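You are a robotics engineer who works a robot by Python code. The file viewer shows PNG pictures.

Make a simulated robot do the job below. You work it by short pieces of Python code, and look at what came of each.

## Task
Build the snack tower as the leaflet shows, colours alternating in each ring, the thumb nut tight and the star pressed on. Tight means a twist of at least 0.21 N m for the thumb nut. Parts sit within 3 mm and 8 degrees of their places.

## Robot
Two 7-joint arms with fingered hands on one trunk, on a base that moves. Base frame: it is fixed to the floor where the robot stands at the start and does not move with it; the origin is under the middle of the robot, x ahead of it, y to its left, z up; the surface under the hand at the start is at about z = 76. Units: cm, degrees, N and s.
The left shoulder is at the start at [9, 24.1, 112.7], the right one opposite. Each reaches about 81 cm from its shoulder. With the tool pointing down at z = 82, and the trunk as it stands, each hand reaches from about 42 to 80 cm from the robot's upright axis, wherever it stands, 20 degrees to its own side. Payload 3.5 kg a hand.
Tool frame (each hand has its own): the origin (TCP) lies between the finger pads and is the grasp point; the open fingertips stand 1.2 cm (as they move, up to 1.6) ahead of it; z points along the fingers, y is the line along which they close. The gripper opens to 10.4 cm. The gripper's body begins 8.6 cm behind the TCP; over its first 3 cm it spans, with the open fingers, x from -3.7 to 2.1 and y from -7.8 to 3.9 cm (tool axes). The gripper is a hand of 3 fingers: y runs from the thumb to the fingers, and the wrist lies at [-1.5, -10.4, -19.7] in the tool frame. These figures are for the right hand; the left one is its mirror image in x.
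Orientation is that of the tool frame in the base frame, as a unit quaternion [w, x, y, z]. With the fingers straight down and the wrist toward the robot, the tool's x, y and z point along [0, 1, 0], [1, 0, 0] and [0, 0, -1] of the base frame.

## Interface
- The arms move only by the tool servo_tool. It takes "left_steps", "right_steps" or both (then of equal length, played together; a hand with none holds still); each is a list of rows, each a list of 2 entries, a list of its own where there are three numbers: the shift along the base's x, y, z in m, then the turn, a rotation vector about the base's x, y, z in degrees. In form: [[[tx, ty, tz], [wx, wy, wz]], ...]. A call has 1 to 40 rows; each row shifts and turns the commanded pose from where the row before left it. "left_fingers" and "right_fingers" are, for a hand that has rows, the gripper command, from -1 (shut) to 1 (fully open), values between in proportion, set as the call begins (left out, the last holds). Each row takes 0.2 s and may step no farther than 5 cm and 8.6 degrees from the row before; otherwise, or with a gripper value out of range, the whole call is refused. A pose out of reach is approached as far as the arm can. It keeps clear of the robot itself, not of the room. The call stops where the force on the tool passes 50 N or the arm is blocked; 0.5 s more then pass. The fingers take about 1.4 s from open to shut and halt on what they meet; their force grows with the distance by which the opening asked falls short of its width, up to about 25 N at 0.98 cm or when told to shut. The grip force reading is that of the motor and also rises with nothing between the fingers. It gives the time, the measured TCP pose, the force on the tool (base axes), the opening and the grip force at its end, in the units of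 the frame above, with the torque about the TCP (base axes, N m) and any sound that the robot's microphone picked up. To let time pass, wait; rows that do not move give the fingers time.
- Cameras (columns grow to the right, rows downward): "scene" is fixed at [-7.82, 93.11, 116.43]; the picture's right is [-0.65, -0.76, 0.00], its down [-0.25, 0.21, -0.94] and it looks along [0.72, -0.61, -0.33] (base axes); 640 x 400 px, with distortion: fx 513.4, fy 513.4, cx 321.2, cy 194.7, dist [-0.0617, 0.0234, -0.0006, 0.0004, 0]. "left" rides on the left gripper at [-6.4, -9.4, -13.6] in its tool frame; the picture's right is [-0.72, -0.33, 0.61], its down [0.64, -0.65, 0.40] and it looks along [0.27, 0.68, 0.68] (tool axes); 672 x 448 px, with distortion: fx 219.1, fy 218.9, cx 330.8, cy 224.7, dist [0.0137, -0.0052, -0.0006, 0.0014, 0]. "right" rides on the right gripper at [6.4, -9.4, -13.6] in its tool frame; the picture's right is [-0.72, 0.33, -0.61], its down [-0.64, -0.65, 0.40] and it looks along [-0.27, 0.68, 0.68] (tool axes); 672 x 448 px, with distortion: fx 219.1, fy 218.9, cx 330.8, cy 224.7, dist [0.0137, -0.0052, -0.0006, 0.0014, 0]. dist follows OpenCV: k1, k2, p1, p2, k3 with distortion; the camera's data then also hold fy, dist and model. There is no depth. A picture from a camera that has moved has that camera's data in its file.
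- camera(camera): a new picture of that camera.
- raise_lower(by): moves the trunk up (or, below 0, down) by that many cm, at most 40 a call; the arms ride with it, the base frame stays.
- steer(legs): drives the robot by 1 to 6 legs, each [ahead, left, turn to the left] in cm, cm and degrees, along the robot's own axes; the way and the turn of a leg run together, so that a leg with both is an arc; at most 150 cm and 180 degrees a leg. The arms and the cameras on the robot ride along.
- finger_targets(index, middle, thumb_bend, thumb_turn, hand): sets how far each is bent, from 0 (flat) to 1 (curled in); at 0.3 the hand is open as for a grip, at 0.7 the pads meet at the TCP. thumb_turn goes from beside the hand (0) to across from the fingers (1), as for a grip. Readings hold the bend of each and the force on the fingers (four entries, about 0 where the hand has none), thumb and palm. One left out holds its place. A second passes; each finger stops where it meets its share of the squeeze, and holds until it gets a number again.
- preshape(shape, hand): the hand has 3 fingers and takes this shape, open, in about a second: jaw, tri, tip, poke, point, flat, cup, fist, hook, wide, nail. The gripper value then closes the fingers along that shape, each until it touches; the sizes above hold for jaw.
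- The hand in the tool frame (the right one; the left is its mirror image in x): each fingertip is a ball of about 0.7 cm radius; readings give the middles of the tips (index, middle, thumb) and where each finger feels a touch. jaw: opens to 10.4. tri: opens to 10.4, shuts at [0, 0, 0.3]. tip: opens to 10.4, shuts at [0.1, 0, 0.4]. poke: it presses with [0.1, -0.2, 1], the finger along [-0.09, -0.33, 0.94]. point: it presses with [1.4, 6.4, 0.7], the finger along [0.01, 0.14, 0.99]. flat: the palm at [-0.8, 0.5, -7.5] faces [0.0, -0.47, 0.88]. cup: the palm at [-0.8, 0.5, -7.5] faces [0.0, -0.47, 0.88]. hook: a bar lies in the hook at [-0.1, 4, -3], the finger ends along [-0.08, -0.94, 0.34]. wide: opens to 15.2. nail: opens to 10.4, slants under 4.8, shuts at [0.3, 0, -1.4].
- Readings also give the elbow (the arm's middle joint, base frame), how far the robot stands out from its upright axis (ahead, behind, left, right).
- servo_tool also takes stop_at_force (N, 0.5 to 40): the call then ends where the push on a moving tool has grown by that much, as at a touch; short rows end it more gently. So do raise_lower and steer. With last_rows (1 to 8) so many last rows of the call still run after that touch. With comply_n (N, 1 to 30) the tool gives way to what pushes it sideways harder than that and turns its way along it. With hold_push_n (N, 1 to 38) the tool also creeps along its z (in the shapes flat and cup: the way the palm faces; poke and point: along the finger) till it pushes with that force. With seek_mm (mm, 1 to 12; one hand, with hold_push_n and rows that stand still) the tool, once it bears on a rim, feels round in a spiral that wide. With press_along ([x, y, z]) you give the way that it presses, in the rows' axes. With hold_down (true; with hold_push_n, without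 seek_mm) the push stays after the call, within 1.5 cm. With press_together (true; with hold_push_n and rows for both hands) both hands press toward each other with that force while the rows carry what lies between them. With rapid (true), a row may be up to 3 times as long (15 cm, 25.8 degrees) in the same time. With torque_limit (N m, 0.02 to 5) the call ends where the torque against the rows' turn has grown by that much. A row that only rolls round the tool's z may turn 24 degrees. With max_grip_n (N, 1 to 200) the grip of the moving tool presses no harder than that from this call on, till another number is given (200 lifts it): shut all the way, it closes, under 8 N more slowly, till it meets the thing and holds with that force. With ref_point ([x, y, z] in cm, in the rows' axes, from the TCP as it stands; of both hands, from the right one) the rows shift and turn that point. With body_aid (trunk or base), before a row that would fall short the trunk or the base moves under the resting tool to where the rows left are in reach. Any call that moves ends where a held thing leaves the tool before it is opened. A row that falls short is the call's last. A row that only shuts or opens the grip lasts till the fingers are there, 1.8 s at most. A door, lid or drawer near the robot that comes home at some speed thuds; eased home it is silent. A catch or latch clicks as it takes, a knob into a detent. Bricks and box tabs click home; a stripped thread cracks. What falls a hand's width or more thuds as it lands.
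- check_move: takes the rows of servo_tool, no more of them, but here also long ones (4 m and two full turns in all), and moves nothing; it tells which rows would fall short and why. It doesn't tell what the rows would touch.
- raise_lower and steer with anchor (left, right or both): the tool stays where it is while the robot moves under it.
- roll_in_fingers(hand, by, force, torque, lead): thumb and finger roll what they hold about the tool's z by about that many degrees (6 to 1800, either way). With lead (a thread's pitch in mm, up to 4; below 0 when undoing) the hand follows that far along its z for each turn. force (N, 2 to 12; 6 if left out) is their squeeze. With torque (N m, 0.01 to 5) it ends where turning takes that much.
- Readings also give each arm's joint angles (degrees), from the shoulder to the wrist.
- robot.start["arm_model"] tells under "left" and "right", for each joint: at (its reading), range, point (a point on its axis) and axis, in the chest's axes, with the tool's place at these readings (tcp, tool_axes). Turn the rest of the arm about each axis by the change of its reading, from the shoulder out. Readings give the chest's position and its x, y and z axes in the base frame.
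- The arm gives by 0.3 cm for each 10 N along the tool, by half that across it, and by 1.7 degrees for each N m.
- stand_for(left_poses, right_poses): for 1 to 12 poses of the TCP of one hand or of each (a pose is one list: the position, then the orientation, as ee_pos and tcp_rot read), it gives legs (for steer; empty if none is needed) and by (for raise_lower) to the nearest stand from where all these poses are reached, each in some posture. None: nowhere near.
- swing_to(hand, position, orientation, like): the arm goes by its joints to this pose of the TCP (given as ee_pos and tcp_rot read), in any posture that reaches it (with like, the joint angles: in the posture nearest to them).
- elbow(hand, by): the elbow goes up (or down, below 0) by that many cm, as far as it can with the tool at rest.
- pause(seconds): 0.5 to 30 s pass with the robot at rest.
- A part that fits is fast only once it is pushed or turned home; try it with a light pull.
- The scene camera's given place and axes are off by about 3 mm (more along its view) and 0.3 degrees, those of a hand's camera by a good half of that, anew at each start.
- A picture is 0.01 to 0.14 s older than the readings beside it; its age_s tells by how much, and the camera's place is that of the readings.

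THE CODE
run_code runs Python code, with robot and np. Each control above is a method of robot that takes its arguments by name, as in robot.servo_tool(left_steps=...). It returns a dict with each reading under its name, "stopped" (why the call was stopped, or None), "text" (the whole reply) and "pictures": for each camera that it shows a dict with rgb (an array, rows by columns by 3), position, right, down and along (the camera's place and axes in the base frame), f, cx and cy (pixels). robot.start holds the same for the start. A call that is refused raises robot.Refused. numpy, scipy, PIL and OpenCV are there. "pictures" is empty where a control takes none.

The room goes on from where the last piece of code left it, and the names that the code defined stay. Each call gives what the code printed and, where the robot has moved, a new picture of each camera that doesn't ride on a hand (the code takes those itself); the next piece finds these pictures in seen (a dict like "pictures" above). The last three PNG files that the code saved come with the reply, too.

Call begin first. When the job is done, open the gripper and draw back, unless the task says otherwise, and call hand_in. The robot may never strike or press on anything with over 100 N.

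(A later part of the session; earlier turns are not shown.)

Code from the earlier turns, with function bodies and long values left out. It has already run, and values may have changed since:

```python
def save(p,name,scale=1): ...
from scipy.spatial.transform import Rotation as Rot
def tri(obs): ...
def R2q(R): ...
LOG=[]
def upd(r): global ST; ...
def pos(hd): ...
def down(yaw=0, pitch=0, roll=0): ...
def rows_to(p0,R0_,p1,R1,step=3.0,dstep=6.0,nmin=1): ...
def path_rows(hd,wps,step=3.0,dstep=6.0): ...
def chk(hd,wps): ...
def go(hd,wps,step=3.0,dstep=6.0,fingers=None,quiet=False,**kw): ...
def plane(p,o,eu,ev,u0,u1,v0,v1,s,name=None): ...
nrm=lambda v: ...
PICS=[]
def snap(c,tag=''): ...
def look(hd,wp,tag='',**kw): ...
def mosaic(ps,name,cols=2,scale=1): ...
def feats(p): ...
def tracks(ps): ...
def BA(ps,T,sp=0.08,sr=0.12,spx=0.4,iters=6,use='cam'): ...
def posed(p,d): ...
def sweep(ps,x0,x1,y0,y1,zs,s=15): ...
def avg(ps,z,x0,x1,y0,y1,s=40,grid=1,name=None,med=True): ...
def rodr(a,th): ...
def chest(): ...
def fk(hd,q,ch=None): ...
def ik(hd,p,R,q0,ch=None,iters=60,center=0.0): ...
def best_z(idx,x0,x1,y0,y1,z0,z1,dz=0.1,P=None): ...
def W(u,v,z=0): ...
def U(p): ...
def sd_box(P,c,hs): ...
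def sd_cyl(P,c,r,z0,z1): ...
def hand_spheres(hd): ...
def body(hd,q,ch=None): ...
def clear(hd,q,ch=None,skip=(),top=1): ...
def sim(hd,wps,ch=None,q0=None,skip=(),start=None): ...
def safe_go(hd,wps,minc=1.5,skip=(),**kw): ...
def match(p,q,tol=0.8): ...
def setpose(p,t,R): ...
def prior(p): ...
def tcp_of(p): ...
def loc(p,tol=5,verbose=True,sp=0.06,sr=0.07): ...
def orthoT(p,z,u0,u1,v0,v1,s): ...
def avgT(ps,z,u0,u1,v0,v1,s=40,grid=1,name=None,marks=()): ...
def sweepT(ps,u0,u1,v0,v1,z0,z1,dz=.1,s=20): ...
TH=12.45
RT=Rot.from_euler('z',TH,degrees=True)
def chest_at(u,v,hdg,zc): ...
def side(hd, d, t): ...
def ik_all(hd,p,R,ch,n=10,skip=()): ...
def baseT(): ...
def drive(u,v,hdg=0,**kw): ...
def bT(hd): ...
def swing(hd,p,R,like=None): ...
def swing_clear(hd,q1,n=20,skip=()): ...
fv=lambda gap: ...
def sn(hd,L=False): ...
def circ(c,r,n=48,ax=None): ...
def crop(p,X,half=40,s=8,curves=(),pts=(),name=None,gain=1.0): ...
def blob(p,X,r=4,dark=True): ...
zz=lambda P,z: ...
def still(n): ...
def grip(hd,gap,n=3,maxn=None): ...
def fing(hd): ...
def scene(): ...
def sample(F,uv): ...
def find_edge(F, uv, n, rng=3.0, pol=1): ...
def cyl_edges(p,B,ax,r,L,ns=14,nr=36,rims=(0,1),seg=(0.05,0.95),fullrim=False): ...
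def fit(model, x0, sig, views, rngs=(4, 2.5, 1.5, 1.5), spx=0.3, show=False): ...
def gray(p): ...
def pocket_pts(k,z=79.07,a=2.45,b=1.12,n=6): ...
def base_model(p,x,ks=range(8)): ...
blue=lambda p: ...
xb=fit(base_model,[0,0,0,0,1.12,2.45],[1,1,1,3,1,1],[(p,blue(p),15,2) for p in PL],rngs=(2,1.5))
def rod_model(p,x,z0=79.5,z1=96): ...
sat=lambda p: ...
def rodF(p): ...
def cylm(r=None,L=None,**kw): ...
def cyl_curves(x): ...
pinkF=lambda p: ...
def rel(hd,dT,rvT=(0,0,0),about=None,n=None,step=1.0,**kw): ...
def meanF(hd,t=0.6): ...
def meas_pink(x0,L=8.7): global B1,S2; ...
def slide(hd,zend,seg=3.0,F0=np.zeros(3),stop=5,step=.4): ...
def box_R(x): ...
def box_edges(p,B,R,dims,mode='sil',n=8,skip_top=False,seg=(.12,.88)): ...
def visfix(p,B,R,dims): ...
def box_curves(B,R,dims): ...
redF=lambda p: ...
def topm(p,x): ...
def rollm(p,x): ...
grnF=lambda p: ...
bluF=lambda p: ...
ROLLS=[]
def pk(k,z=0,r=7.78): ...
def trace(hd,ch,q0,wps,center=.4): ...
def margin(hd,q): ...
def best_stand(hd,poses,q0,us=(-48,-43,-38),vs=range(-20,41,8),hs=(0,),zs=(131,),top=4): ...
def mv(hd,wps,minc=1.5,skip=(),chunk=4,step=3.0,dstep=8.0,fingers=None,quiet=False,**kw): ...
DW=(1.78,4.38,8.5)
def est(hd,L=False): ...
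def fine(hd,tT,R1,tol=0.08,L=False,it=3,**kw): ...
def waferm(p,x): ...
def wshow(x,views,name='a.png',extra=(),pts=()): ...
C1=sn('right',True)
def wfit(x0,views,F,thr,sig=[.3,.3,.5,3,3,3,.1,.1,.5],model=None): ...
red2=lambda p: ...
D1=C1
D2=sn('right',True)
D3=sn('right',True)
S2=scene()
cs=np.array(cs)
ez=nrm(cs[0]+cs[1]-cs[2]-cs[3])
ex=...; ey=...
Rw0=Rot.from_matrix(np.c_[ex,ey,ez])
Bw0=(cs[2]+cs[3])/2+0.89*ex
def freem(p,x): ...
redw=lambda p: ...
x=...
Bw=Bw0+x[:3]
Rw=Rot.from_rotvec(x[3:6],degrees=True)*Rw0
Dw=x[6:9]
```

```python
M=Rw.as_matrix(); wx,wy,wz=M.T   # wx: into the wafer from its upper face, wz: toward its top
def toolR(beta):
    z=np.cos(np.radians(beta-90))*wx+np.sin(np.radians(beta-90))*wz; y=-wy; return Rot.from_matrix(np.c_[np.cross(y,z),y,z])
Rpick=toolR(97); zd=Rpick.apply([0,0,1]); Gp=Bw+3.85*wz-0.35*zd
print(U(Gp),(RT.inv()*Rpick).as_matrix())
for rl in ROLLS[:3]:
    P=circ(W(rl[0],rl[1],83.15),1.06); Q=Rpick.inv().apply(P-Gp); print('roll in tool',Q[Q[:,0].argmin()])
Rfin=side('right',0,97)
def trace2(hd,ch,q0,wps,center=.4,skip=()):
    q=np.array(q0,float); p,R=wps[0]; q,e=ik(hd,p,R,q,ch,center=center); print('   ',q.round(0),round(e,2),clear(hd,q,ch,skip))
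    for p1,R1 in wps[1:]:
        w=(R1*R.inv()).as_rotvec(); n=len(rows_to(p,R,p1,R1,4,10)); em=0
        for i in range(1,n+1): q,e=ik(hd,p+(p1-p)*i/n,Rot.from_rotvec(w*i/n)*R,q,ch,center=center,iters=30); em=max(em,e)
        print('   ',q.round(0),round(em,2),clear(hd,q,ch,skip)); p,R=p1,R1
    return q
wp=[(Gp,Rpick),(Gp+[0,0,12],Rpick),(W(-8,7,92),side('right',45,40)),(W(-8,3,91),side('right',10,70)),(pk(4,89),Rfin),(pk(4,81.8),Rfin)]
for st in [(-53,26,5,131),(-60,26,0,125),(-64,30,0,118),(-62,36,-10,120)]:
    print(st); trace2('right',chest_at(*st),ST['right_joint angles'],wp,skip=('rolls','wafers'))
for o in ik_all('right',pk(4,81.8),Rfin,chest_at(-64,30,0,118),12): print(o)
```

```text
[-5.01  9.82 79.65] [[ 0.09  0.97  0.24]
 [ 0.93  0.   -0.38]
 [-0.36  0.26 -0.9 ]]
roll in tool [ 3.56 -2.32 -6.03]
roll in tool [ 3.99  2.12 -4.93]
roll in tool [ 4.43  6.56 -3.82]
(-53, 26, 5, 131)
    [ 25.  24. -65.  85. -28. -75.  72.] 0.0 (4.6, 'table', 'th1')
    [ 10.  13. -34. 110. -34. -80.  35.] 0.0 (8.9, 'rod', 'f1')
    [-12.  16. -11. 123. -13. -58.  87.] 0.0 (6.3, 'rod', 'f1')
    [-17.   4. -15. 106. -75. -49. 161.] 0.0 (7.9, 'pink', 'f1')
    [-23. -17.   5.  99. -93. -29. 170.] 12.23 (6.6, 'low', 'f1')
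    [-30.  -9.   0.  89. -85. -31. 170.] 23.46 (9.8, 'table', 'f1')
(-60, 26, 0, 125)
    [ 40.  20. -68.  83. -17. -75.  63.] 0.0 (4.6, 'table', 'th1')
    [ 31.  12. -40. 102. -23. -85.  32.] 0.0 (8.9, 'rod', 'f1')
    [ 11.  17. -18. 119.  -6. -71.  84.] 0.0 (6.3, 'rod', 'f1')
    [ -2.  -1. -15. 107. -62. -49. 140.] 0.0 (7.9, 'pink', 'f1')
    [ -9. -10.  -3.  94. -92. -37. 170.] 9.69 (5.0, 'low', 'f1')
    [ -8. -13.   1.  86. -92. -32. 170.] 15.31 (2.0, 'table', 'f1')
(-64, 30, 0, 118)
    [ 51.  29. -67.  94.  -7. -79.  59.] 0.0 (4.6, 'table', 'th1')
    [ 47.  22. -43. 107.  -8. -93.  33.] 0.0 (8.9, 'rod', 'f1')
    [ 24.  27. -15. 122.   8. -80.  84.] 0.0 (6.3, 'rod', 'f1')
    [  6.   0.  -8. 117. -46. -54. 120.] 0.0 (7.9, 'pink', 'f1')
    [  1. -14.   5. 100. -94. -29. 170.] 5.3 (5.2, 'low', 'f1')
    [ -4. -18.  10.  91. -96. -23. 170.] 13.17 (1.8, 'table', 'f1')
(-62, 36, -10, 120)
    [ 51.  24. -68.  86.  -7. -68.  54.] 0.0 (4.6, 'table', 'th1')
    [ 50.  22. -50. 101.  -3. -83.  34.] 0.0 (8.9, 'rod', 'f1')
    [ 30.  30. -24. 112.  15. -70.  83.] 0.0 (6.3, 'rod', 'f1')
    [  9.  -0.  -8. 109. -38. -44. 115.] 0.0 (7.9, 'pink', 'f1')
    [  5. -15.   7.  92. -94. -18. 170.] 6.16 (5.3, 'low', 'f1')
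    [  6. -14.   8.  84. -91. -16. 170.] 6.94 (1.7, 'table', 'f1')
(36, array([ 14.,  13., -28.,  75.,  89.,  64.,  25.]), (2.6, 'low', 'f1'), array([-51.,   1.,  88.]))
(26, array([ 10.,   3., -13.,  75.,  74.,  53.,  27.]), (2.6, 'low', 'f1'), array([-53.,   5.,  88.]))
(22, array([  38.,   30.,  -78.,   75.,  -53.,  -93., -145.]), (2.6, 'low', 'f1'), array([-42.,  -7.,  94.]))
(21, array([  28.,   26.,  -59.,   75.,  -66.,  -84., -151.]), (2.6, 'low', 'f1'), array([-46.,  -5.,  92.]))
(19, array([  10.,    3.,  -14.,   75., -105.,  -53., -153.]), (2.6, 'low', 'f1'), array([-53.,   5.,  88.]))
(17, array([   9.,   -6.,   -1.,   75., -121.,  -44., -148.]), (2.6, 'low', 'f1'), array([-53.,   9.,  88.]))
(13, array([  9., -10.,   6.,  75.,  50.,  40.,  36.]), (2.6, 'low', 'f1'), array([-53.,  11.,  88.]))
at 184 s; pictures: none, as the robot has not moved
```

```python
wp=[(Gp,Rpick),(Gp+[0,0,10],Rpick),(W(-7,7,90),side('right',30,45)),(W(-7.5,4,89),side('right',5,72)),(pk(4,88),Rfin),(pk(4,81.8),Rfin)]
for st in [(-56,26,0,125),(-60,22,0,122),(-60,28,0,122),(-58,20,10,122)]:
    print(st); trace2('right',chest_at(*st),[25,14,-45,85,140,75,-108],wp,skip=('rolls','wafers'))
```

```text
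(-56, 26, 0, 125)
    [  20.   12.  -44.   92.  146.   71. -134.] 0.0 (4.6, 'table', 'th1')
    [  24.   13.  -41.  109.  153.   86. -146.] 0.0 (8.9, 'rod', 'f1')
    [  3.  14. -23. 121. 153.  71. -76.] 0.0 (6.3, 'rod', 'f1')
    [ -4.   5. -25. 105. 109.  62. -24.] 0.0 (6.9, 'pink', 'f1')
    [ -1.   6. -24.  82.  78.  64.  25.] 0.0 (6.0, 'low', 'f2')
    [  5.   2. -24.  61.  71.  68.  41.] 0.0 (2.6, 'low', 'f1')
(-60, 22, 0, 122)
    [  27.    4.  -42.   86.  146.   73. -138.] 0.0 (4.6, 'table', 'th1')
    [  32.    4.  -41.  101.  151.   88. -150.] 0.0 (8.9, 'rod', 'f1')
    [ 12.   4. -24. 117. 150.  76. -82.] 0.0 (6.3, 'rod', 'f1')
    [  5.  -0. -29. 102. 109.  66. -29.] 0.0 (6.9, 'pink', 'f1')
    [  7.   2. -27.  82.  81.  66.  17.] 0.0 (6.0, 'low', 'f2')
    [ 11.  -1. -27.  63.  74.  69.  33.] 0.0 (2.6, 'low', 'f1')
(-60, 28, 0, 122)
    [  26.   15.  -42.   93.  153.   72. -138.] 0.0 (4.6, 'table', 'th1')
    [  32.   15.  -39.  107.  159.   87. -149.] 0.0 (8.9, 'rod', 'f1')
    [ 10.  12. -18. 120. 160.  74. -84.] 0.0 (6.3, 'rod', 'f1')
    [  2.   6. -22. 107. 116.  61. -32.] 0.0 (6.9, 'pink', 'f1')
    [  4.   7. -21.  86.  83.  59.  19.] 0.0 (6.0, 'low', 'f2')
    [  8.   5. -21.  67.  74.  62.  35.] 0.0 (2.6, 'low', 'f1')
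(-58, 20, 10, 122)
    [  18.    9.  -36.   98.  142.   79. -137.] 0.0 (4.6, 'table', 'th1')
    [  23.    8.  -34.  113.  145.   94. -151.] 0.0 (8.9, 'rod', 'f1')
    [  2.   6. -19. 127. 145.  79. -79.] 0.0 (6.3, 'rod', 'f1')
    [ -4.   1. -24. 111. 106.  70. -27.] 0.0 (6.9, 'pink', 'f1')
    [ -3.   3. -21.  92.  79.  70.  17.] 0.0 (6.0, 'low', 'f2')
    [  1.   1. -20.  73.  74.  72.  31.] 0.0 (2.6, 'low', 'f1')
at 184 s; pictures: none, as the robot has not moved
```

```python
mv('right',(W(-8,8,116),down(TH)),minc=1)
drive(-60,23,0)
r=upd(robot.raise_lower(by=-9)); bT('right'); bT('left'); print(ST['chest position'])
tp=(W(-10,10,107),down(TH,0,0))
for o in ik_all('right',tp[0],tp[1],chest(),10): print(o)
q,e=ik('right',tp[0],tp[1],[40,20,-50,105,150,90,-140]); print(q,e,swing_clear('right',q))
```

```text
right T [ -7.91   8.26 115.93] yaw -0.4 z [-0.01  0.   -1.  ] F [0.3, 0.9, -0.1] gap 5.9 gf 0.1 J [ 79.  55. -63. 131.  57. -98.  73.] elb [-26. -19. 128.] stop: None
   worst (6.8, 'rod', 'f1')
base [-60.19  23.31   0.05] None [50.2, 24.0, 61.4, 54.2]
right T [-16.71   1.36 107.19] yaw -5.5 z [ 0.    0.01 -1.  ] F [-0.1, 0.1, 0.2] gap 5.9 gf 0.1 J [  65.   48.  -42.  136.   52. -111.   67.] elb [-34. -22. 112.] stop: None
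left T [-24.84  77.96 103.17] yaw -0.2 z [ 0. -0. -1.] F [-0.1, 0.7, -0.4] gap 10.39 gf 0.0 J [  3. 140. -52. 112.  40.  19.  80.] elb [-51.  68. 143.] stop: None
[-10.36, 44.88, 122.07]
(26, array([  97.,   39.,  -81.,  117., -121.,   89., -104.]), (13.9, 'rod', 'f1'), array([-29., -18., 123.]))
(3, array([ 149.,   19., -144.,  117.,   80.,  -40.,   96.]), (13.9, 'rod', 'f1'), array([-34.,  -9., 143.]))
(2, array([ -52.,  145.,   62.,  117., -109.,   65.,  -93.]), (13.9, 'rod', 'f1'), array([-31., -16., 134.]))
(2, array([-52., 145.,  62., 117.,  71., -65.,  87.]), (13.9, 'rod', 'f1'), array([-31., -16., 134.]))
[  41.31  -12.02  -15.31  119.77  162.    113.   -170.  ] 3.7411682049096244 ((13.3, 'rod', 'f1'), array([-24.73,   1.4 , 105.43]), array([ -0.7 ,  27.07, 144.82]))
at 190 s; pictures: scene
```

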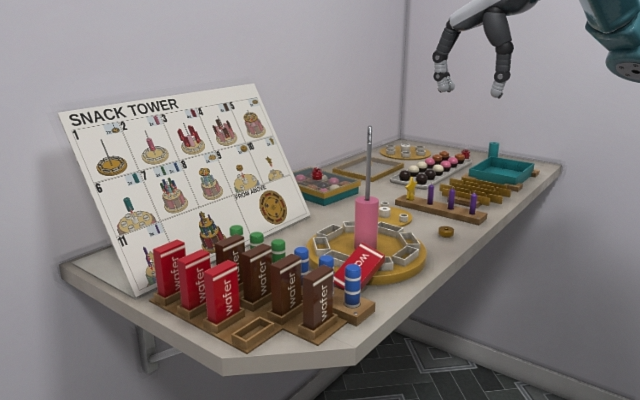

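```python
tp=(W(-12,6,104),side('right',10,70))
q,e=ik('right',tp[0],tp[1],[10,0,-29,115,109,66,-29],center=.3); print(q,e,swing_clear('right',q))
try:
    if e<.1 and swing_clear('right',q)[0][0]>4: swing('right',*tp,like=q)
except robot.Refused as ex: print('refused',ex)
```

```text
[  7.02  -2.48 -32.13 133.03 120.76  80.77 -64.25] 3.025936684183611e-10 ((13.4, 'rod', 'f1'), array([-28.08,   1.4 , 104.  ]), array([-10.35,  29.02, 130.73]))
right T [-12.06   6.   104.04] yaw -80.0 z [ 0.93  0.17 -0.34] F [-0.9, 0.0, 0.6] gap 5.9 gf 0.1 J [ 121.    3. -144.  133.   46. -106. -117.] elb [-25.  -1. 133.] stop: None
at 194 s; pictures: scene
```

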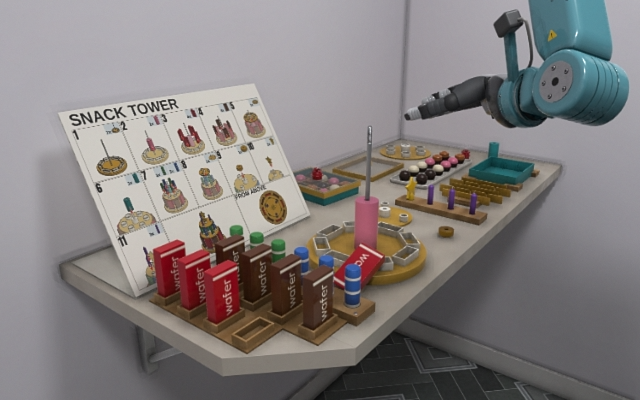

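```python
tp=(W(-2,12,107),side('right',15,65))
for o in ik_all('right',tp[0],tp[1],chest(),14): print(o)
q,e=ik('right',tp[0],tp[1],[35,10,-45,110,130,85,-60]); print(q,e,swing_clear('right',q))
```

```text
(18, array([ 116.,   12., -128.,  112.,   39.,  -97., -152.]), (10.7, 'rod', 'f1'), array([-25.,  -5., 131.]))
(15, array([ 30.,  -8., -31., 112., 131.,  86., -68.]), (10.7, 'rod', 'f1'), array([-40.,   5.,  96.]))
(11, array([ 28., -12., -28., 112., -51., -82., 109.]), (10.7, 'rod', 'f1'), array([-41.,   7.,  96.]))
(5, array([  97.,   21., -107.,  112., -159.,  108.,    9.]), (10.7, 'rod', 'f1'), array([-25., -10., 122.]))
[ 35.81   0.24 -38.29 112.16 138.12  94.04 -60.21] 0.011015185906893463 ((10.7, 'rod', 'f1'), array([-46.64,   5.98,  88.82]), array([ -1.74,  47.16, 133.16]))
at 194 s; pictures: none, as the robot has not moved
```

```python
r=upd(robot.raise_lower(by=15)); bT('right'); print(ST['chest position'])
tp=(W(-4,10,118),side('right',15,65))
q,e=ik('right',tp[0],tp[1],[30,0,-38,110,130,85,-60],center=.2); print(q,e)
try: swing('right',*tp,like=q)
except robot.Refused as ex: print('refused',ex)
```

```text
right T [-11.91   6.01 118.92] yaw -80.0 z [ 0.93  0.17 -0.34] F [-0.1, -0.5, 0.1] gap 5.9 gf 0.0 J [ 119.    2. -147.  128.   46. -100. -119.] elb [-29.  -1. 149.] stop: None
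[-13.04, 44.19, 136.95]
[ 21.4   -5.18 -28.53 110.04 132.68  79.66 -64.35] 6.647729188780109e-11
right T [ -4.04   9.93 118.06] yaw -75.0 z [ 0.88  0.23 -0.42] F [-0.2, -0.2, 0.0] gap 5.9 gf 0.1 J [ 112.    8. -139.  110.   39.  -90. -142.] elb [-28.  -3. 146.] stop: None
at 198 s; pictures: scene
```

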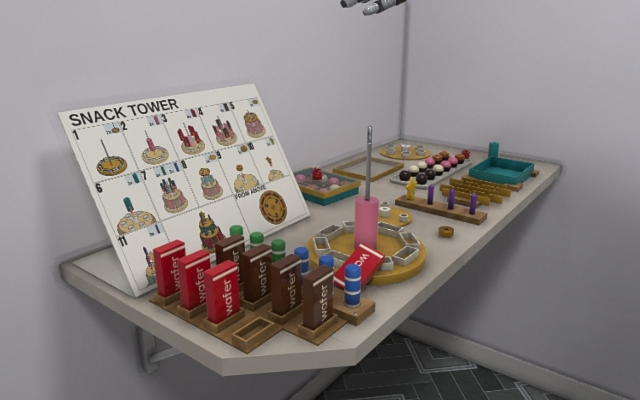

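```python
def jpath(hd,qs,n=6):
    for a,b in zip(qs[:-1],qs[1:]):
        for f in np.linspace(0,1,n+1)[1:]:
            q=np.array(a)+(np.array(b)-a)*f; t,R,P,A=fk(hd,q); C,r,nm=body(hd,q); cu=U(C)[:13]; bb=baseT()
            print(q.round(0),U(t).round(0),clear(hd,q),'body',round(float((np.linalg.norm(cu[:,:2]-bb[:2],axis=1)-r[:13]).min()-17),1))
qa=np.array(ST['right_joint angles']); qb=np.array([45,10,-45,95,130,75,-60.])
jpath('right',[qa,qb],8)
```

```text
[ 104.    8. -128.  108.   50.  -69. -132.] [-10.  20. 109.] (20.7, 'rod', 'f1') body 12.2
[  96.    8. -116.  106.   62.  -48. -122.] [-18.  32. 108.] (23.5, 'wafers', 'f1') body 10.9
[  87.    8. -104.  104.   73.  -28. -112.] [-24.  42. 114.] (33.0, 'wafers', 'f1') body 10.8
[  79.    9.  -92.  102.   84.   -7. -101.] [-25.  47. 124.] (33.4, 'rod', 'elbow') body 11.6
[ 70.   9. -80. 101.  96.  13. -91.] [-19.  45. 135.] (31.6, 'rod', 'elbow') body 13.2
[ 62.   9. -69.  99. 107.  34. -81.] [-10.  37. 141.] (30.5, 'rod', 'elbow') body 14.1
[ 53.  10. -57.  97. 119.  54. -70.] [ -0.  24. 139.] (30.1, 'rod', 'fa1') body 14.2
[ 45.  10. -45.  95. 130.  75. -60.] [  4.  10. 129.] (28.8, 'rod', 'palm2') body 14.0
at 198 s; pictures: none, as the robot has not moved
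```

```python
def jmove(hd,qb,n=5):
    qa=np.array(ST[hd+'_joint angles'])
    for f in np.linspace(0,1,n+1)[1:]:
        q=qa+(np.array(qb)-qa)*f; t,R,_,_=fk(hd,q)
        try: r=swing(hd,t,Rot.from_matrix(R),like=q)
        except robot.Refused as ex: print('refused',ex); return False
        if r['stopped'] or np.abs(np.array(ST[hd+'_joint angles'])-q).max()>45: print('deviates',q); return False
    return True
jmove('right',qb,5)
```

```text
right T [-14.96  27.25 107.36] yaw -99.0 z [ 0.59  0.64 -0.5 ] F [0.4, 0.3, 0.2] gap 5.9 gf 0.0 J [  98.    9. -119.  107.   57.  -58. -127.] elb [-26.  -3. 139.] stop: None
right T [-24.71  43.21 115.56] yaw 161.3 z [ 0.48  0.84 -0.23] F [0.2, 0.1, 0.2] gap 5.9 gf 0.1 J [  85.    9. -101.  104.   76.  -24. -110.] elb [-27.  -3. 133.] stop: None
right T [-20.72  46.48 133.33] yaw 141.8 z [0.62 0.78 0.01] F [-0.7, 0.0, -0.7] gap 5.9 gf 0.1 J [ 72.   9. -82. 101.  94.   8. -93.] elb [-28.  -3. 127.] stop: None
right T [ -5.63  32.33 141.66] yaw -131.1 z [0.86 0.51 0.04] F [0.6, 0.9, -0.3] gap 5.9 gf 0.0 J [ 88.  14. -99.  98. -53. -70. 122.] elb [-27.  -5. 135.] stop: None
deviates [ 58.48   9.5  -63.88  97.96 111.78  42.1  -76.5 ]
at 206 s; pictures: scene
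```

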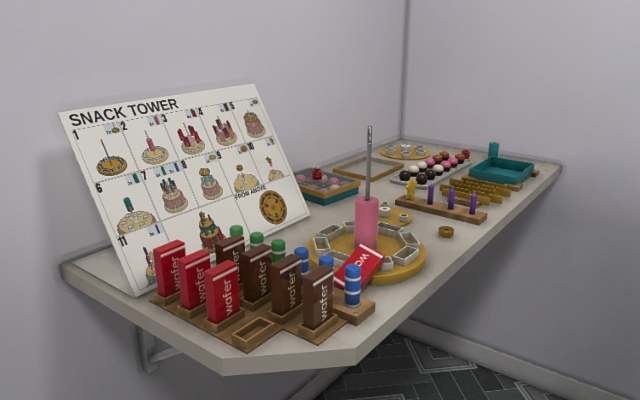

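```python
def chest_at(u,v,hdg,zc):
    fx=np.interp(zc,[90,100,113,122,131.3,137,165],[18,12.5,7.1,4.2,2.2,1.5,0]); pit=np.degrees(np.arcsin(fx/36.5))
    Rz=Rot.from_euler('z',TH+hdg,degrees=True); return W(u,v,zc)+Rz.apply([fx,0,0]),(Rz*Rot.from_euler('y',pit,degrees=True)).as_matrix()
print(chest(),chest_at(*baseT(),137))
best_stand('right',[(pk(4,88),Rfin),(pk(4,81.8),Rfin)],[10,0,-10,100,-60,-40,140],us=(-78,-72,-66),vs=(20,30,40,50),hs=(-20,0),zs=(98,105,112),top=8)
r=robot.stand_for(right_poses=[[*map(float,pk(4,81.8)),*R2q(Rfin)],[*map(float,Gp),*R2q(Rpick)]]); print(r['text'])
```

```text
(array([-13.13,  44.27, 137.23]), array([[ 0.98, -0.21,  0.03],
       [ 0.21,  0.98,  0.01],
       [-0.03,  0.  ,  1.  ]])) (array([-13.07,  44.49, 137.  ]), array([[ 0.98, -0.22,  0.04],
       [ 0.22,  0.98,  0.01],
       [-0.04, -0.  ,  1.  ]]))
    (20.3, (-72, 30, 0, 98), [array([ 30.,  -1.,  -9., 124., -61., -55., 136.]), array([ 24.,   1., -10., 116., -71., -50., 152.])])
    (19.8, (-72, 50, 0, 98), [array([ 35.,   4.,  29., 116., -14., -34., 103.]), array([ 33.,  -3.,  34., 109.,  -9., -21.,  93.])])
    (19.0, (-78, 50, 0, 98), [array([ 45.,   3.,  27., 103., -20., -29., 103.]), array([ 44.,  -4.,  35.,  96., -13., -16.,  91.])])
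    (18.6, (-78, 50, 0, 105), [array([ 43.,  -3.,  34.,  86., -25., -12., 101.]), array([43., -4., 40., 76., -3.,  1., 77.])])
    (18.4, (-66, 50, 0, 112), [array([ 20.,  -5.,  36.,  96., -16.,  -4., 102.]), array([19., -3., 35., 83., 13.,  9., 74.])])
    (18.2, (-72, 50, 0, 112), [array([ 32.,  -5.,  38.,  83., -24.,  -0., 102.]), array([31., -1., 36., 68.,  8., 13., 75.])])
    (17.4, (-72, 50, 0, 105), [array([ 32.,  -1.,  32., 101., -19., -17., 103.]), array([32., -6., 38., 91., -1., -4., 82.])])
    (17.2, (-72, 40, -20, 98), [array([ 44.,  -6., -17., 103., -55., -44., 138.]), array([ 39.,  -5., -17.,  96., -67., -38., 152.])])
legs: []
by: -30.0
at 206 s; pictures: scene
```

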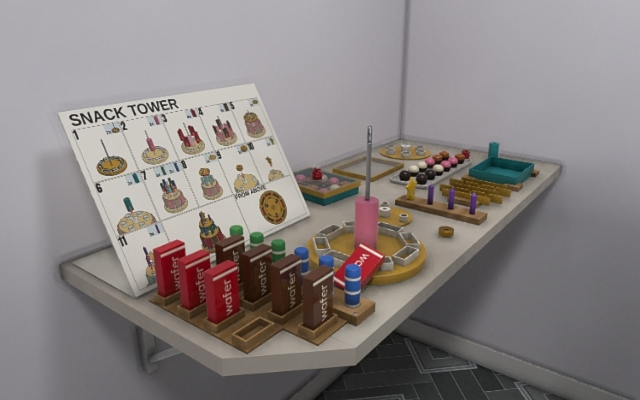

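```python
wp=[(W(-8,9,100),down(TH)),(Gp+[0,0,8],Rpick),(Gp,Rpick),(Gp+[0,0,10],Rpick),(W(-7,7,90),side('right',40,45)),(W(-7.5,4,89),side('right',10,72)),(pk(4,88),Rfin),(pk(4,81.8),Rfin)]
for st in [(-72,32,0,102),(-70,36,0,106),(-72,40,-5,106)]:
    print(st); trace2('right',chest_at(*st),[70,30,-60,100,30,-90,50],wp,skip=('rolls','wafers'))
```

```text
(-72, 32, 0, 102)
    [116.  42. -65.  93.  69. -95.  45.] 0.0 (8.6, 'rod', 'f1')
    [101.  38. -76. 107.  30. -94.  55.] 0.0 (8.3, 'pink', 'f1')
    [ 84.  36. -70. 105.  16. -91.  53.] 0.0 (4.6, 'table', 'th1')
    [100.  37. -72. 106.  31. -97.  52.] 0.0 (8.9, 'rod', 'f1')
    [ 71.  51. -40. 122.  31. -87. 112.] 0.0 (5.7, 'rod', 'f1')
    [ 35.   2.  -7. 127. -34. -75. 103.] 0.0 (6.6, 'pink', 'f1')
    [ 25.  -1.  -4. 116. -65. -46. 144.] 0.0 (6.0, 'low', 'f2')
    [ 21.   3.  -7. 107. -75. -46. 163.] 0.0 (2.6, 'low', 'f1')
(-70, 36, 0, 106)
    [106.  50. -63.  98.  67. -91.  43.] 0.0 (8.6, 'rod', 'f1')
    [ 88.  44. -71. 109.  24. -90.  52.] 0.0 (8.3, 'pink', 'f1')
    [ 70.  41. -63. 106.  11. -85.  50.] 0.0 (4.6, 'table', 'th1')
    [ 85.  43. -64. 109.  24. -93.  47.] 0.0 (8.9, 'rod', 'f1')
    [ 52.  52. -27. 121.  28. -79. 106.] 0.0 (5.7, 'rod', 'f1')
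    [ 26.   4.  -0. 125. -29. -65. 104.] 0.0 (6.6, 'pink', 'f1')
    [ 20.  -8.   9. 111. -67. -30. 145.] 0.0 (6.0, 'low', 'f2')
    [ 18. -10.  12. 101. -90. -23. 170.] 0.11 (2.6, 'low', 'f1')
(-72, 40, -5, 106)
    [105.  42. -61.  85.  65. -88.  32.] 0.0 (8.6, 'rod', 'f1')
    [ 87.  38. -68.  98.  24. -82.  44.] 0.0 (8.3, 'pink', 'f1')
    [ 72.  35. -61.  95.  11. -76.  43.] 0.0 (4.6, 'table', 'th1')
    [ 85.  36. -61.  98.  23. -85.  39.] 0.0 (8.9, 'rod', 'f1')
    [ 59.  46. -31. 109.  30. -74.  97.] 0.0 (5.7, 'rod', 'f1')
    [ 33.   5.  -2. 115. -24. -61. 103.] 0.0 (6.6, 'pink', 'f1')
    [ 30. -18.  20. 101. -58. -15. 128.] 0.0 (6.0, 'low', 'f2')
    [ 26. -10.  13.  92. -90. -19. 170.] 0.25 (2.6, 'low', 'f1')
at 206 s; pictures: none, as the robot has not moved
```

```python
ok=mv('right',[(W(0,16,137),side('right',40,45)),(W(0,5,135),down(TH))])
if ok:
    drive(-73,32,0)
    r=upd(robot.raise_lower(by=-22)); bT('right'); bT('left'); print(ST['chest position'],r['stopped'],ST['stands out'])
```

```text
right T [ -0.1    5.17 134.72] yaw 0.1 z [-0.    0.01 -1.  ] F [1.0, 0.6, 0.7] gap 5.9 gf 0.1 J [ 93.  25. -56.  74.  54. -96.  38.] elb [-29. -12. 140.] stop: None
   worst (33.9, 'back', 'f2')
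base [-73.07  31.83  -0.25] None [66.9, 24.0, 60.8, 42.4]
right T [-12.88  13.56 112.92] yaw -0.5 z [-0.01  0.01 -1.  ] F [-0.6, 0.8, 0.1] gap 5.9 gf 0.0 J [  88.   20.  -35.   90.   40. -113.   36.] elb [-36.  -1. 112.] stop: None
left T [-37.33  86.47  96.08] yaw -0.5 z [ 0. -0. -1.] F [-0.3, -0.1, 0.0] gap 10.39 gf 0.0 J [ 11. 139. -56. 114.  38.  18.  80.] elb [-63.  77. 137.] stop: None
[-22.56, 50.99, 115.59] None [66.8, 24.0, 61.2, 40.5]
at 219 s; pictures: scene
```

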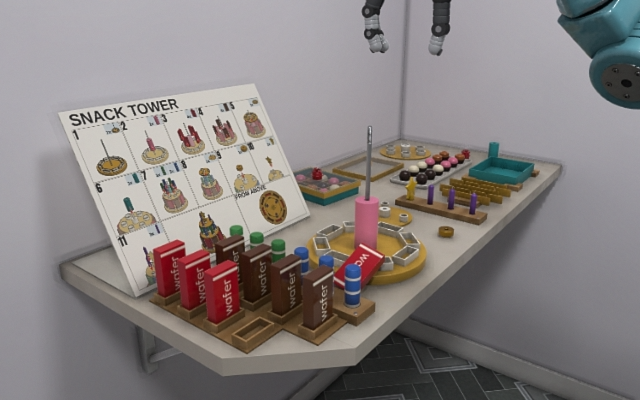

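```python
r=upd(robot.raise_lower(by=-15)); bT('right'); bT('left'); print(ST['chest position'],U(ST['chest position']),ST['chest axes'],r['stopped'],ST['stands out'])
print(chk('right',[(Gp+[0,0,12],Rpick),(Gp,Rpick),(Gp+[0,0,10],Rpick),(W(-7,7,90),side('right',40,45)),(W(-7.5,4,89),side('right',10,72)),(pk(4,88),Rfin),(pk(4,81.8),Rfin)]))
print(sim('right',[(Gp+[0,0,12],Rpick),(Gp-6*zd,Rpick)]))
```

```text
right T [-12.96  13.56  97.94] yaw -0.6 z [-0.  0. -1.] F [-0.1, 0.2, -0.2] gap 5.9 gf 0.0 J [ 102.   30.  -43.  105.   56. -115.   51.] elb [-32.  -6.  98.] stop: None
left T [-37.37  86.64  81.19] yaw -0.5 z [ 0. -0. -1.] F [0.9, 0.0, 0.3] gap 10.39 gf 0.0 J [ 30. 143. -68. 120.  37.  21.  72.] elb [-62.  76. 122.] stop: None
[-16.81, 52.3, 100.46] [-60.68  31.74 100.46] [[0.9198, 0.1961, -0.3399], [-0.2086, 0.978, -0.0001], [0.3324, 0.071, 0.9405]] None [66.8, 24.0, 61.6, 45.1]
every row is in reach
right fingertips at the last pose, as now bent (base frame): [[42.8, 29.1, 82.3], [43.0, 29.2, 80.6], [41.2, 36.4, 81.7]]
((3.4, 'rolls', 'th1'), np.float64(0.0), array([  92.,   32.,  -66.,  107.,   22., -101.,   50.]))
at 221 s; pictures: scene
```

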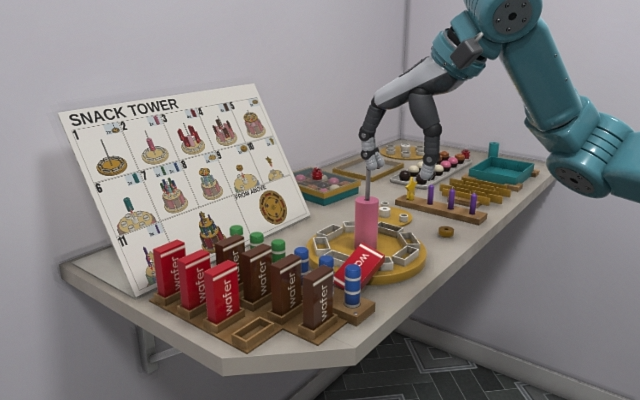

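```python
ok=mv('right',[(Gp+[0,0,12],Rpick),(Gp-5*zd,Rpick)],step=2.5)
t,R,p=fine('right',U(Gp-4*zd),Rpick,tol=.12); C1=loc(PICS[-1]); print(U(tcp_of(C1)[0])-U(Gp-4*zd))
S2=scene()
mosaic([crop(q,W(-5,10,80),66,5,box_curves(Bw,Rw,Dw),gain=1.1) for q in (C1,S2)],'a.png')
```

```text
right T [-6.13 11.84 84.14] yaw -0.0 z [ 0.24 -0.37 -0.9 ] F [0.9, -0.1, 0.2] gap 5.9 gf 0.0 J [ 96.  34. -72. 107.  24. -98.  55.] elb [-33.  -7.  94.] stop: None
   worst (2.8, 'rolls', 'th1')
loc n 136 med 0.43 corr [ 0.01  0.02  0.09 -0.07 -0.02  0.  ]
[ 0.05 -0.13 -0.06]
at 227 s; pictures: scene, a.png
```

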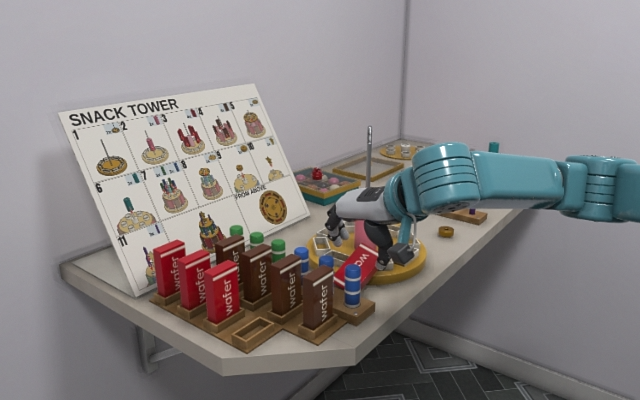

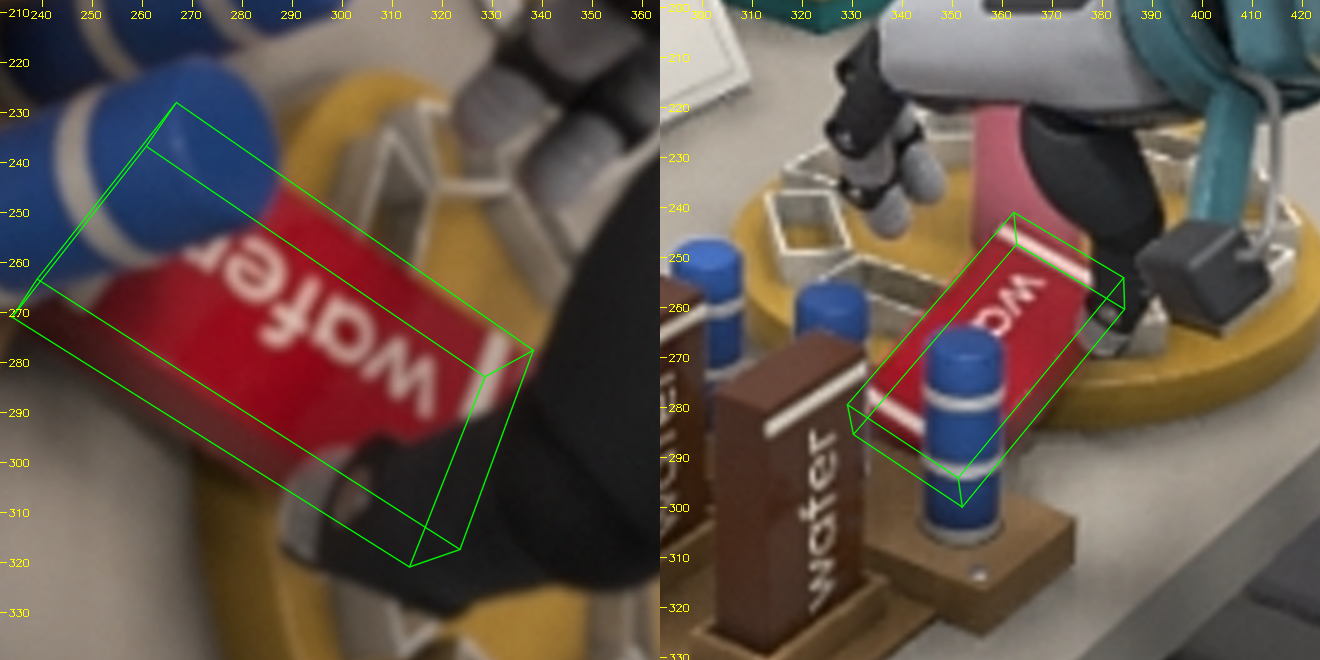

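```python
t=U(tcp_of(C1)[0])
r=rel('right',U(Gp)+[-.05,0,-.05]-t,step=.4,stop_at_force=3); bT('right'); fing('right')
if not r['stopped']:
    C1=sn('right'); print(U(tcp_of(C1)[0])-U(Gp))
    grip('right',5.0); r=grip('right',None,n=5,maxn=10); fing('right'); print(meanF('right'))
    C2=sn('right'); S2=scene()
    mosaic([crop(q,W(-5,10,80),66,5,box_curves(Bw,Rw,Dw),gain=1.1) for q in (C1,C2)],'a.png')
```

```text
right T [-5.39  9.67 79.5 ] yaw -0.0 z [ 0.24 -0.38 -0.9 ] F [0.5, -0.2, -1.2] gap 5.9 gf 0.1 J [ 91.  37. -75. 106.  21. -91.  56.] elb [-34.  -8.  92.] stop: None
{'force': [0.5, -0.2, -1.2], 'mean force': [-0.11, -0.1, -0.22], 'ft_torque': [-0.02, -0.02, 0.0], 'finger_gap': 5.9, 'gripper_force': 0.1, 'bend': [0.47, 0.47, 0.47, 1.0], 'finger forces': [0.0, 0.0, 0.1, 0.1, 0.1, 0.1], 'fingertips': [[0.53, 3.72, 0.43], [-1.16, 3.68, 0.35], [0.03, -3.83, 0.23]], 'touch': [[0.64, 0.98, 0.39], [-1.01, 0.81, 0.39], [-0.03, -0.99, 0.26]]}
[-0.35 -0.11 -0.15]
{'force': [-0.9, -0.2, 0.3], 'mean force': [0.16, -0.28, -0.08], 'ft_torque': [0.03, 0.01, -0.01], 'finger_gap': 3.79, 'gripper_force': 9.7, 'bend': [0.55, 0.55, 0.55, 1.0], 'finger forces': [5.8, 3.5, 0.0, 0.1, 9.1, 0.0], 'fingertips': [[0.63, 2.62, 0.44], [-1.12, 2.57, 0.41], [0.02, -2.79, 0.27]], 'touch': [[0.66, 2.14, 0.43], [-1.18, 2.07, 0.36], [0.11, -2.3, 0.29]]}
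[-0.15 -0.42 -0.05]
at 234 s; pictures: scene, a.png
```

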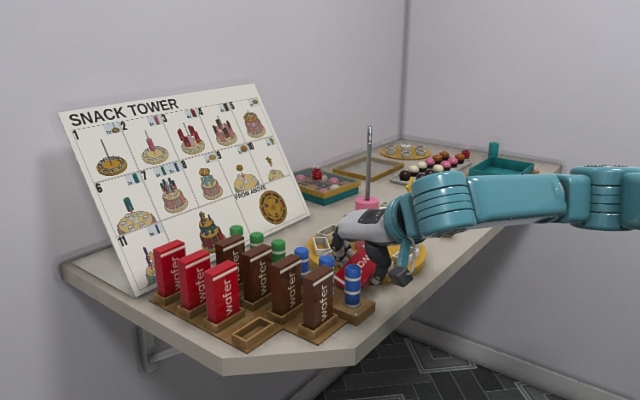

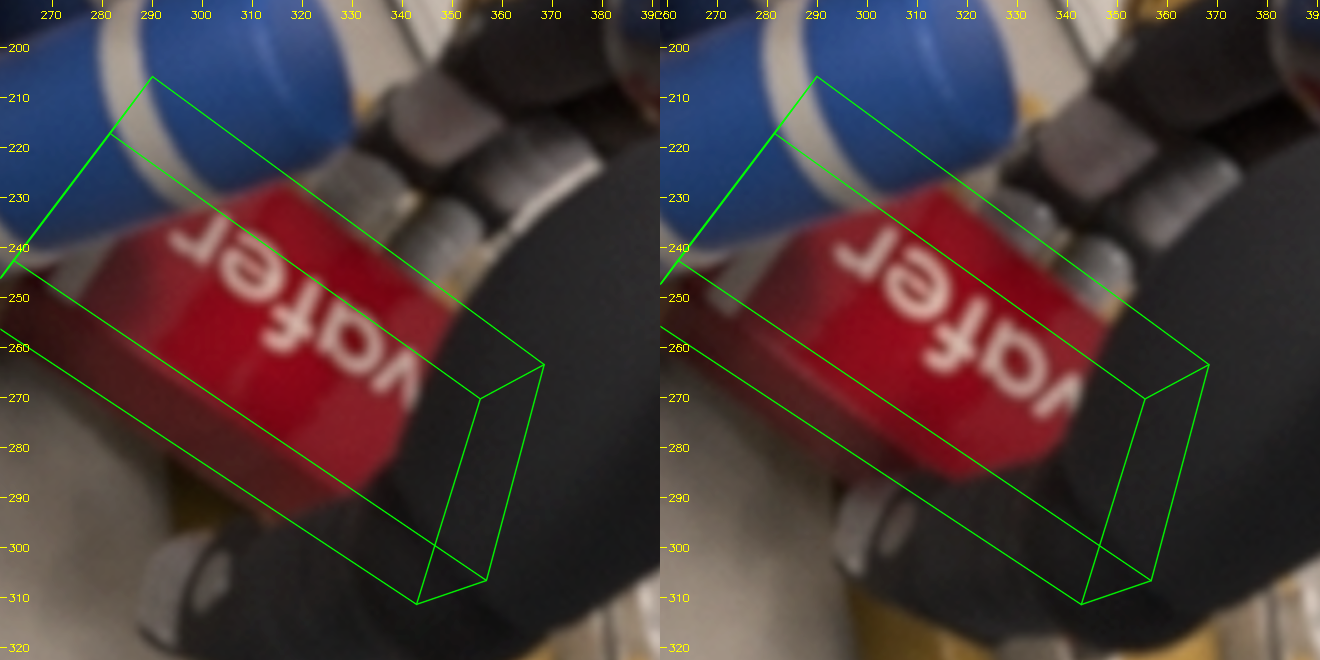

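```python
r=rel('right',[0,-.6,3],step=.4,stop_at_force=4); bT('right'); fing('right')
ok=not r['stopped'] and mv('right',(pos('right')+[0,0,7],None),step=1.5,skip=('rolls','wafers'))
ok=ok and mv('right',[(W(-7,8,90),side('right',40,45))],step=1.5,dstep=5,chunk=6)
fing('right')
```

```text
right T [-5.17  9.16 82.46] yaw -0.1 z [ 0.24 -0.38 -0.89] F [0.9, 0.1, 0.8] gap 3.82 gf 10.0 J [ 94.  38. -73. 106.  24. -93.  54.] elb [-34.  -9.  94.] stop: None
{'force': [0.9, 0.1, 0.8], 'mean force': [0.22, -0.25, 0.12], 'ft_torque': [0.03, 0.02, 0.01], 'finger_gap': 3.82, 'gripper_force': 10.0, 'bend': [0.55, 0.55, 0.55, 1.0], 'finger forces': [6.0, 4.0, 0.0, 0.0, 9.8, 0.0], 'fingertips': [[0.63, 2.62, 0.44], [-1.12, 2.57, 0.41], [0.02, -2.79, 0.27]], 'touch': [[0.58, 2.12, 0.38], [-1.07, 2.13, 0.42], [0.02, -2.36, 0.36]]}
right T [-5.29  8.98 89.47] yaw -0.0 z [ 0.24 -0.38 -0.9 ] F [0.5, 0.6, 0.4] gap 3.82 gf 10.1 J [101.  37. -69. 106.  31. -98.  49.] elb [-33.  -8.  97.] stop: None
   worst (6.7, 'pink', 'f1')
right T [-6.77  8.18 90.04] yaw -49.8 z [ 0.54  0.46 -0.71] F [0.3, 0.0, -2.0] gap 3.81 gf 10.2 J [ 76.  47. -41. 120.  31. -90. 111.] elb [-39. -13.  89.] stop: None
   worst (5.7, 'rod', 'f2')
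{'force': [0.3, 0.0, -2.0], 'mean force': [0.22, -0.25, 0.12], 'ft_torque': [0.01, -0.02, 0.0], 'finger_gap': 3.81, 'gripper_force': 10.2, 'bend': [0.55, 0.55, 0.55, 1.0], 'finger forces': [5.6, 3.6, 0.0, 0.1, 9.1, 0.1], 'fingertips': [[0.63, 2.62, 0.44], [-1.12, 2.57, 0.41], [0.02, -2.79, 0.27]], 'touch': [[0.62, 2.18, 0.45], [-1.09, 2.08, 0.43], [-0.05, -2.38, 0.26]]}
at 243 s; pictures: scene
```

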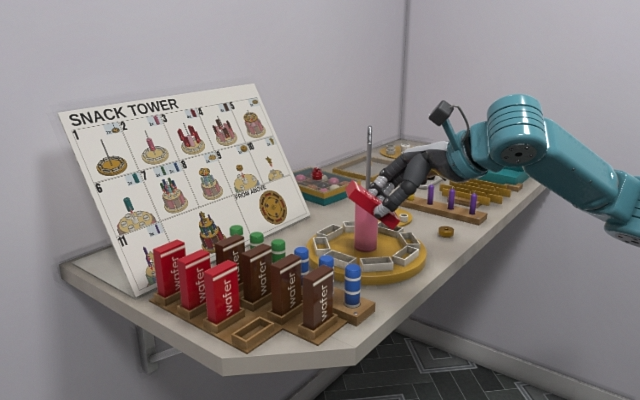

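```python
ok=mv('right',[(W(-7.5,4,88),side('right',10,72)),(pk(4,86),Rfin)],step=1.5,dstep=5,chunk=5)
fing('right')
C1=sn('right',True); S2=scene(); t,R=tcp_of(C1); print(U(t))
x0=np.r_[U(t)+[.35,.1,-3.85],0,0,0,1.78,4.38,8.3]
wshow(x0,[C1,S2],pts=base_model(None,xb)[0]); save(C1,'c.png',1.5)
```

```text
right T [-7.9   0.14 85.91] yaw -90.1 z [ 0.99 -0.    0.13] F [0.5, -0.3, -0.3] gap 3.88 gf 10.1 J [ 38.  30. -33. 114. -55. -78. 166.] elb [-49.  -6.  75.] stop: None
   worst (4.4, 'low', 'f2')
{'force': [0.5, -0.3, -0.3], 'mean force': [0.22, -0.25, 0.12], 'ft_torque': [0.02, 0.01, 0.02], 'finger_gap': 3.88, 'gripper_force': 10.1, 'bend': [0.55, 0.56, 0.55, 1.0], 'finger forces': [5.9, 4.0, 0.0, 0.0, 9.9, 0.0], 'fingertips': [[0.63, 2.62, 0.44], [-1.12, 2.57, 0.41], [0.0, -2.83, 0.28]], 'touch': [[0.61, 2.11, 0.37], [-1.09, 2.13, 0.32], [0.07, -2.29, 0.26]]}
loc n 153 med 0.43 corr [-0.1  -0.04  0.06  0.06 -0.02  0.05]
[-7.92  0.1  85.99]
at 248 s; pictures: scene, a.png, c.png
```

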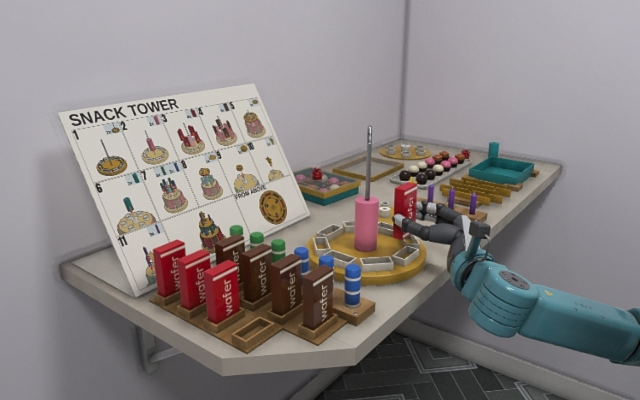

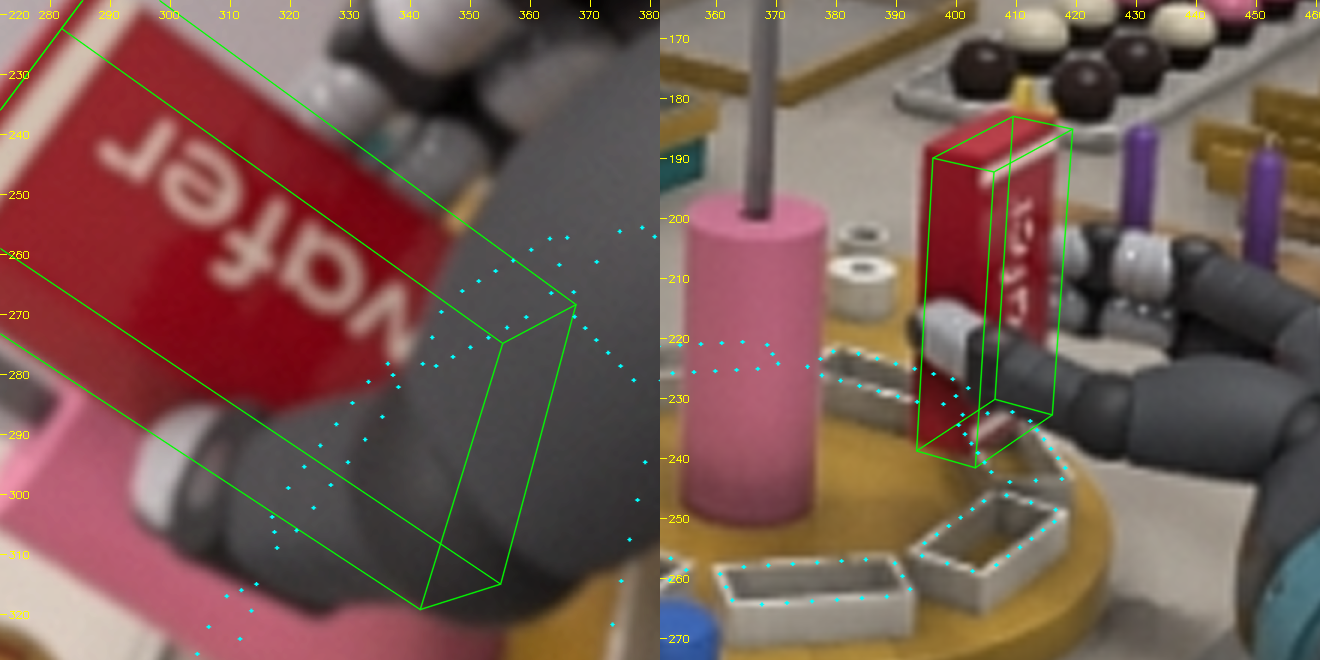

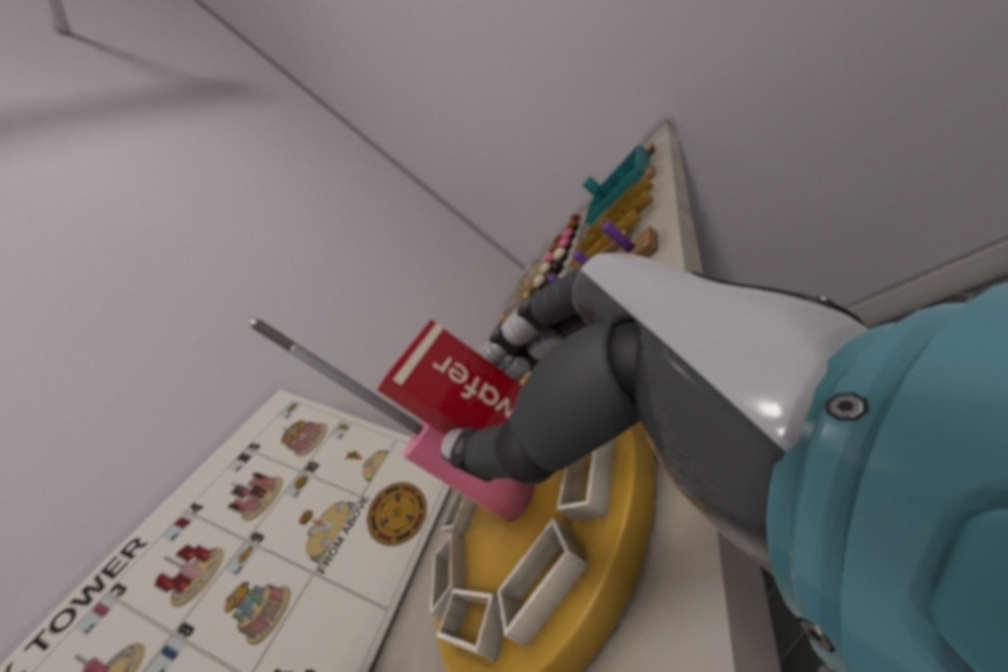

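```python
redl=lambda p:p['rgb'][...,0].astype(float)-1.3*p['rgb'][...,1]
fullm=lambda p,x:box_edges(p,W(*x[:3]),box_R(x),x[6:9])
x0=np.r_[U(t)+[.4,.1,-3.6],2,0,0,1.78,4.38,8.4]
for it in range(2):
    x=wfit(x0,[C1,S2],redl,12,sig=[.3,.3,.5,3,3,3,.05,.05,.3],model=fullm); x0=x.copy(); x0[6:]=1.78,4.38,8.4
print(x,fit.info,fit.sd)
def wshow(x,views,name='a.png',extra=(),pts=(),dz=4):
    mosaic([crop(q,W(x[0],x[1],x[2]+dz),*((82,4) if q['cam']!='scene' else (41,8)),box_curves(W(*x[:3]),box_R(x),x[6:9])+list(extra),pts=pts,gain=1.3 if q['cam']!='scene' else 1) for q in views],name)
wshow(x,[C1,S2],dz=5)
```

```text
[-7.34  0.18 82.29  1.58 -1.03  1.32  1.76  4.3   8.34] ([31, 49], 0.07) [0.03 0.03 0.03 0.33 0.27 0.61 0.03 0.02 0.03]
at 248 s; pictures: a.png
```

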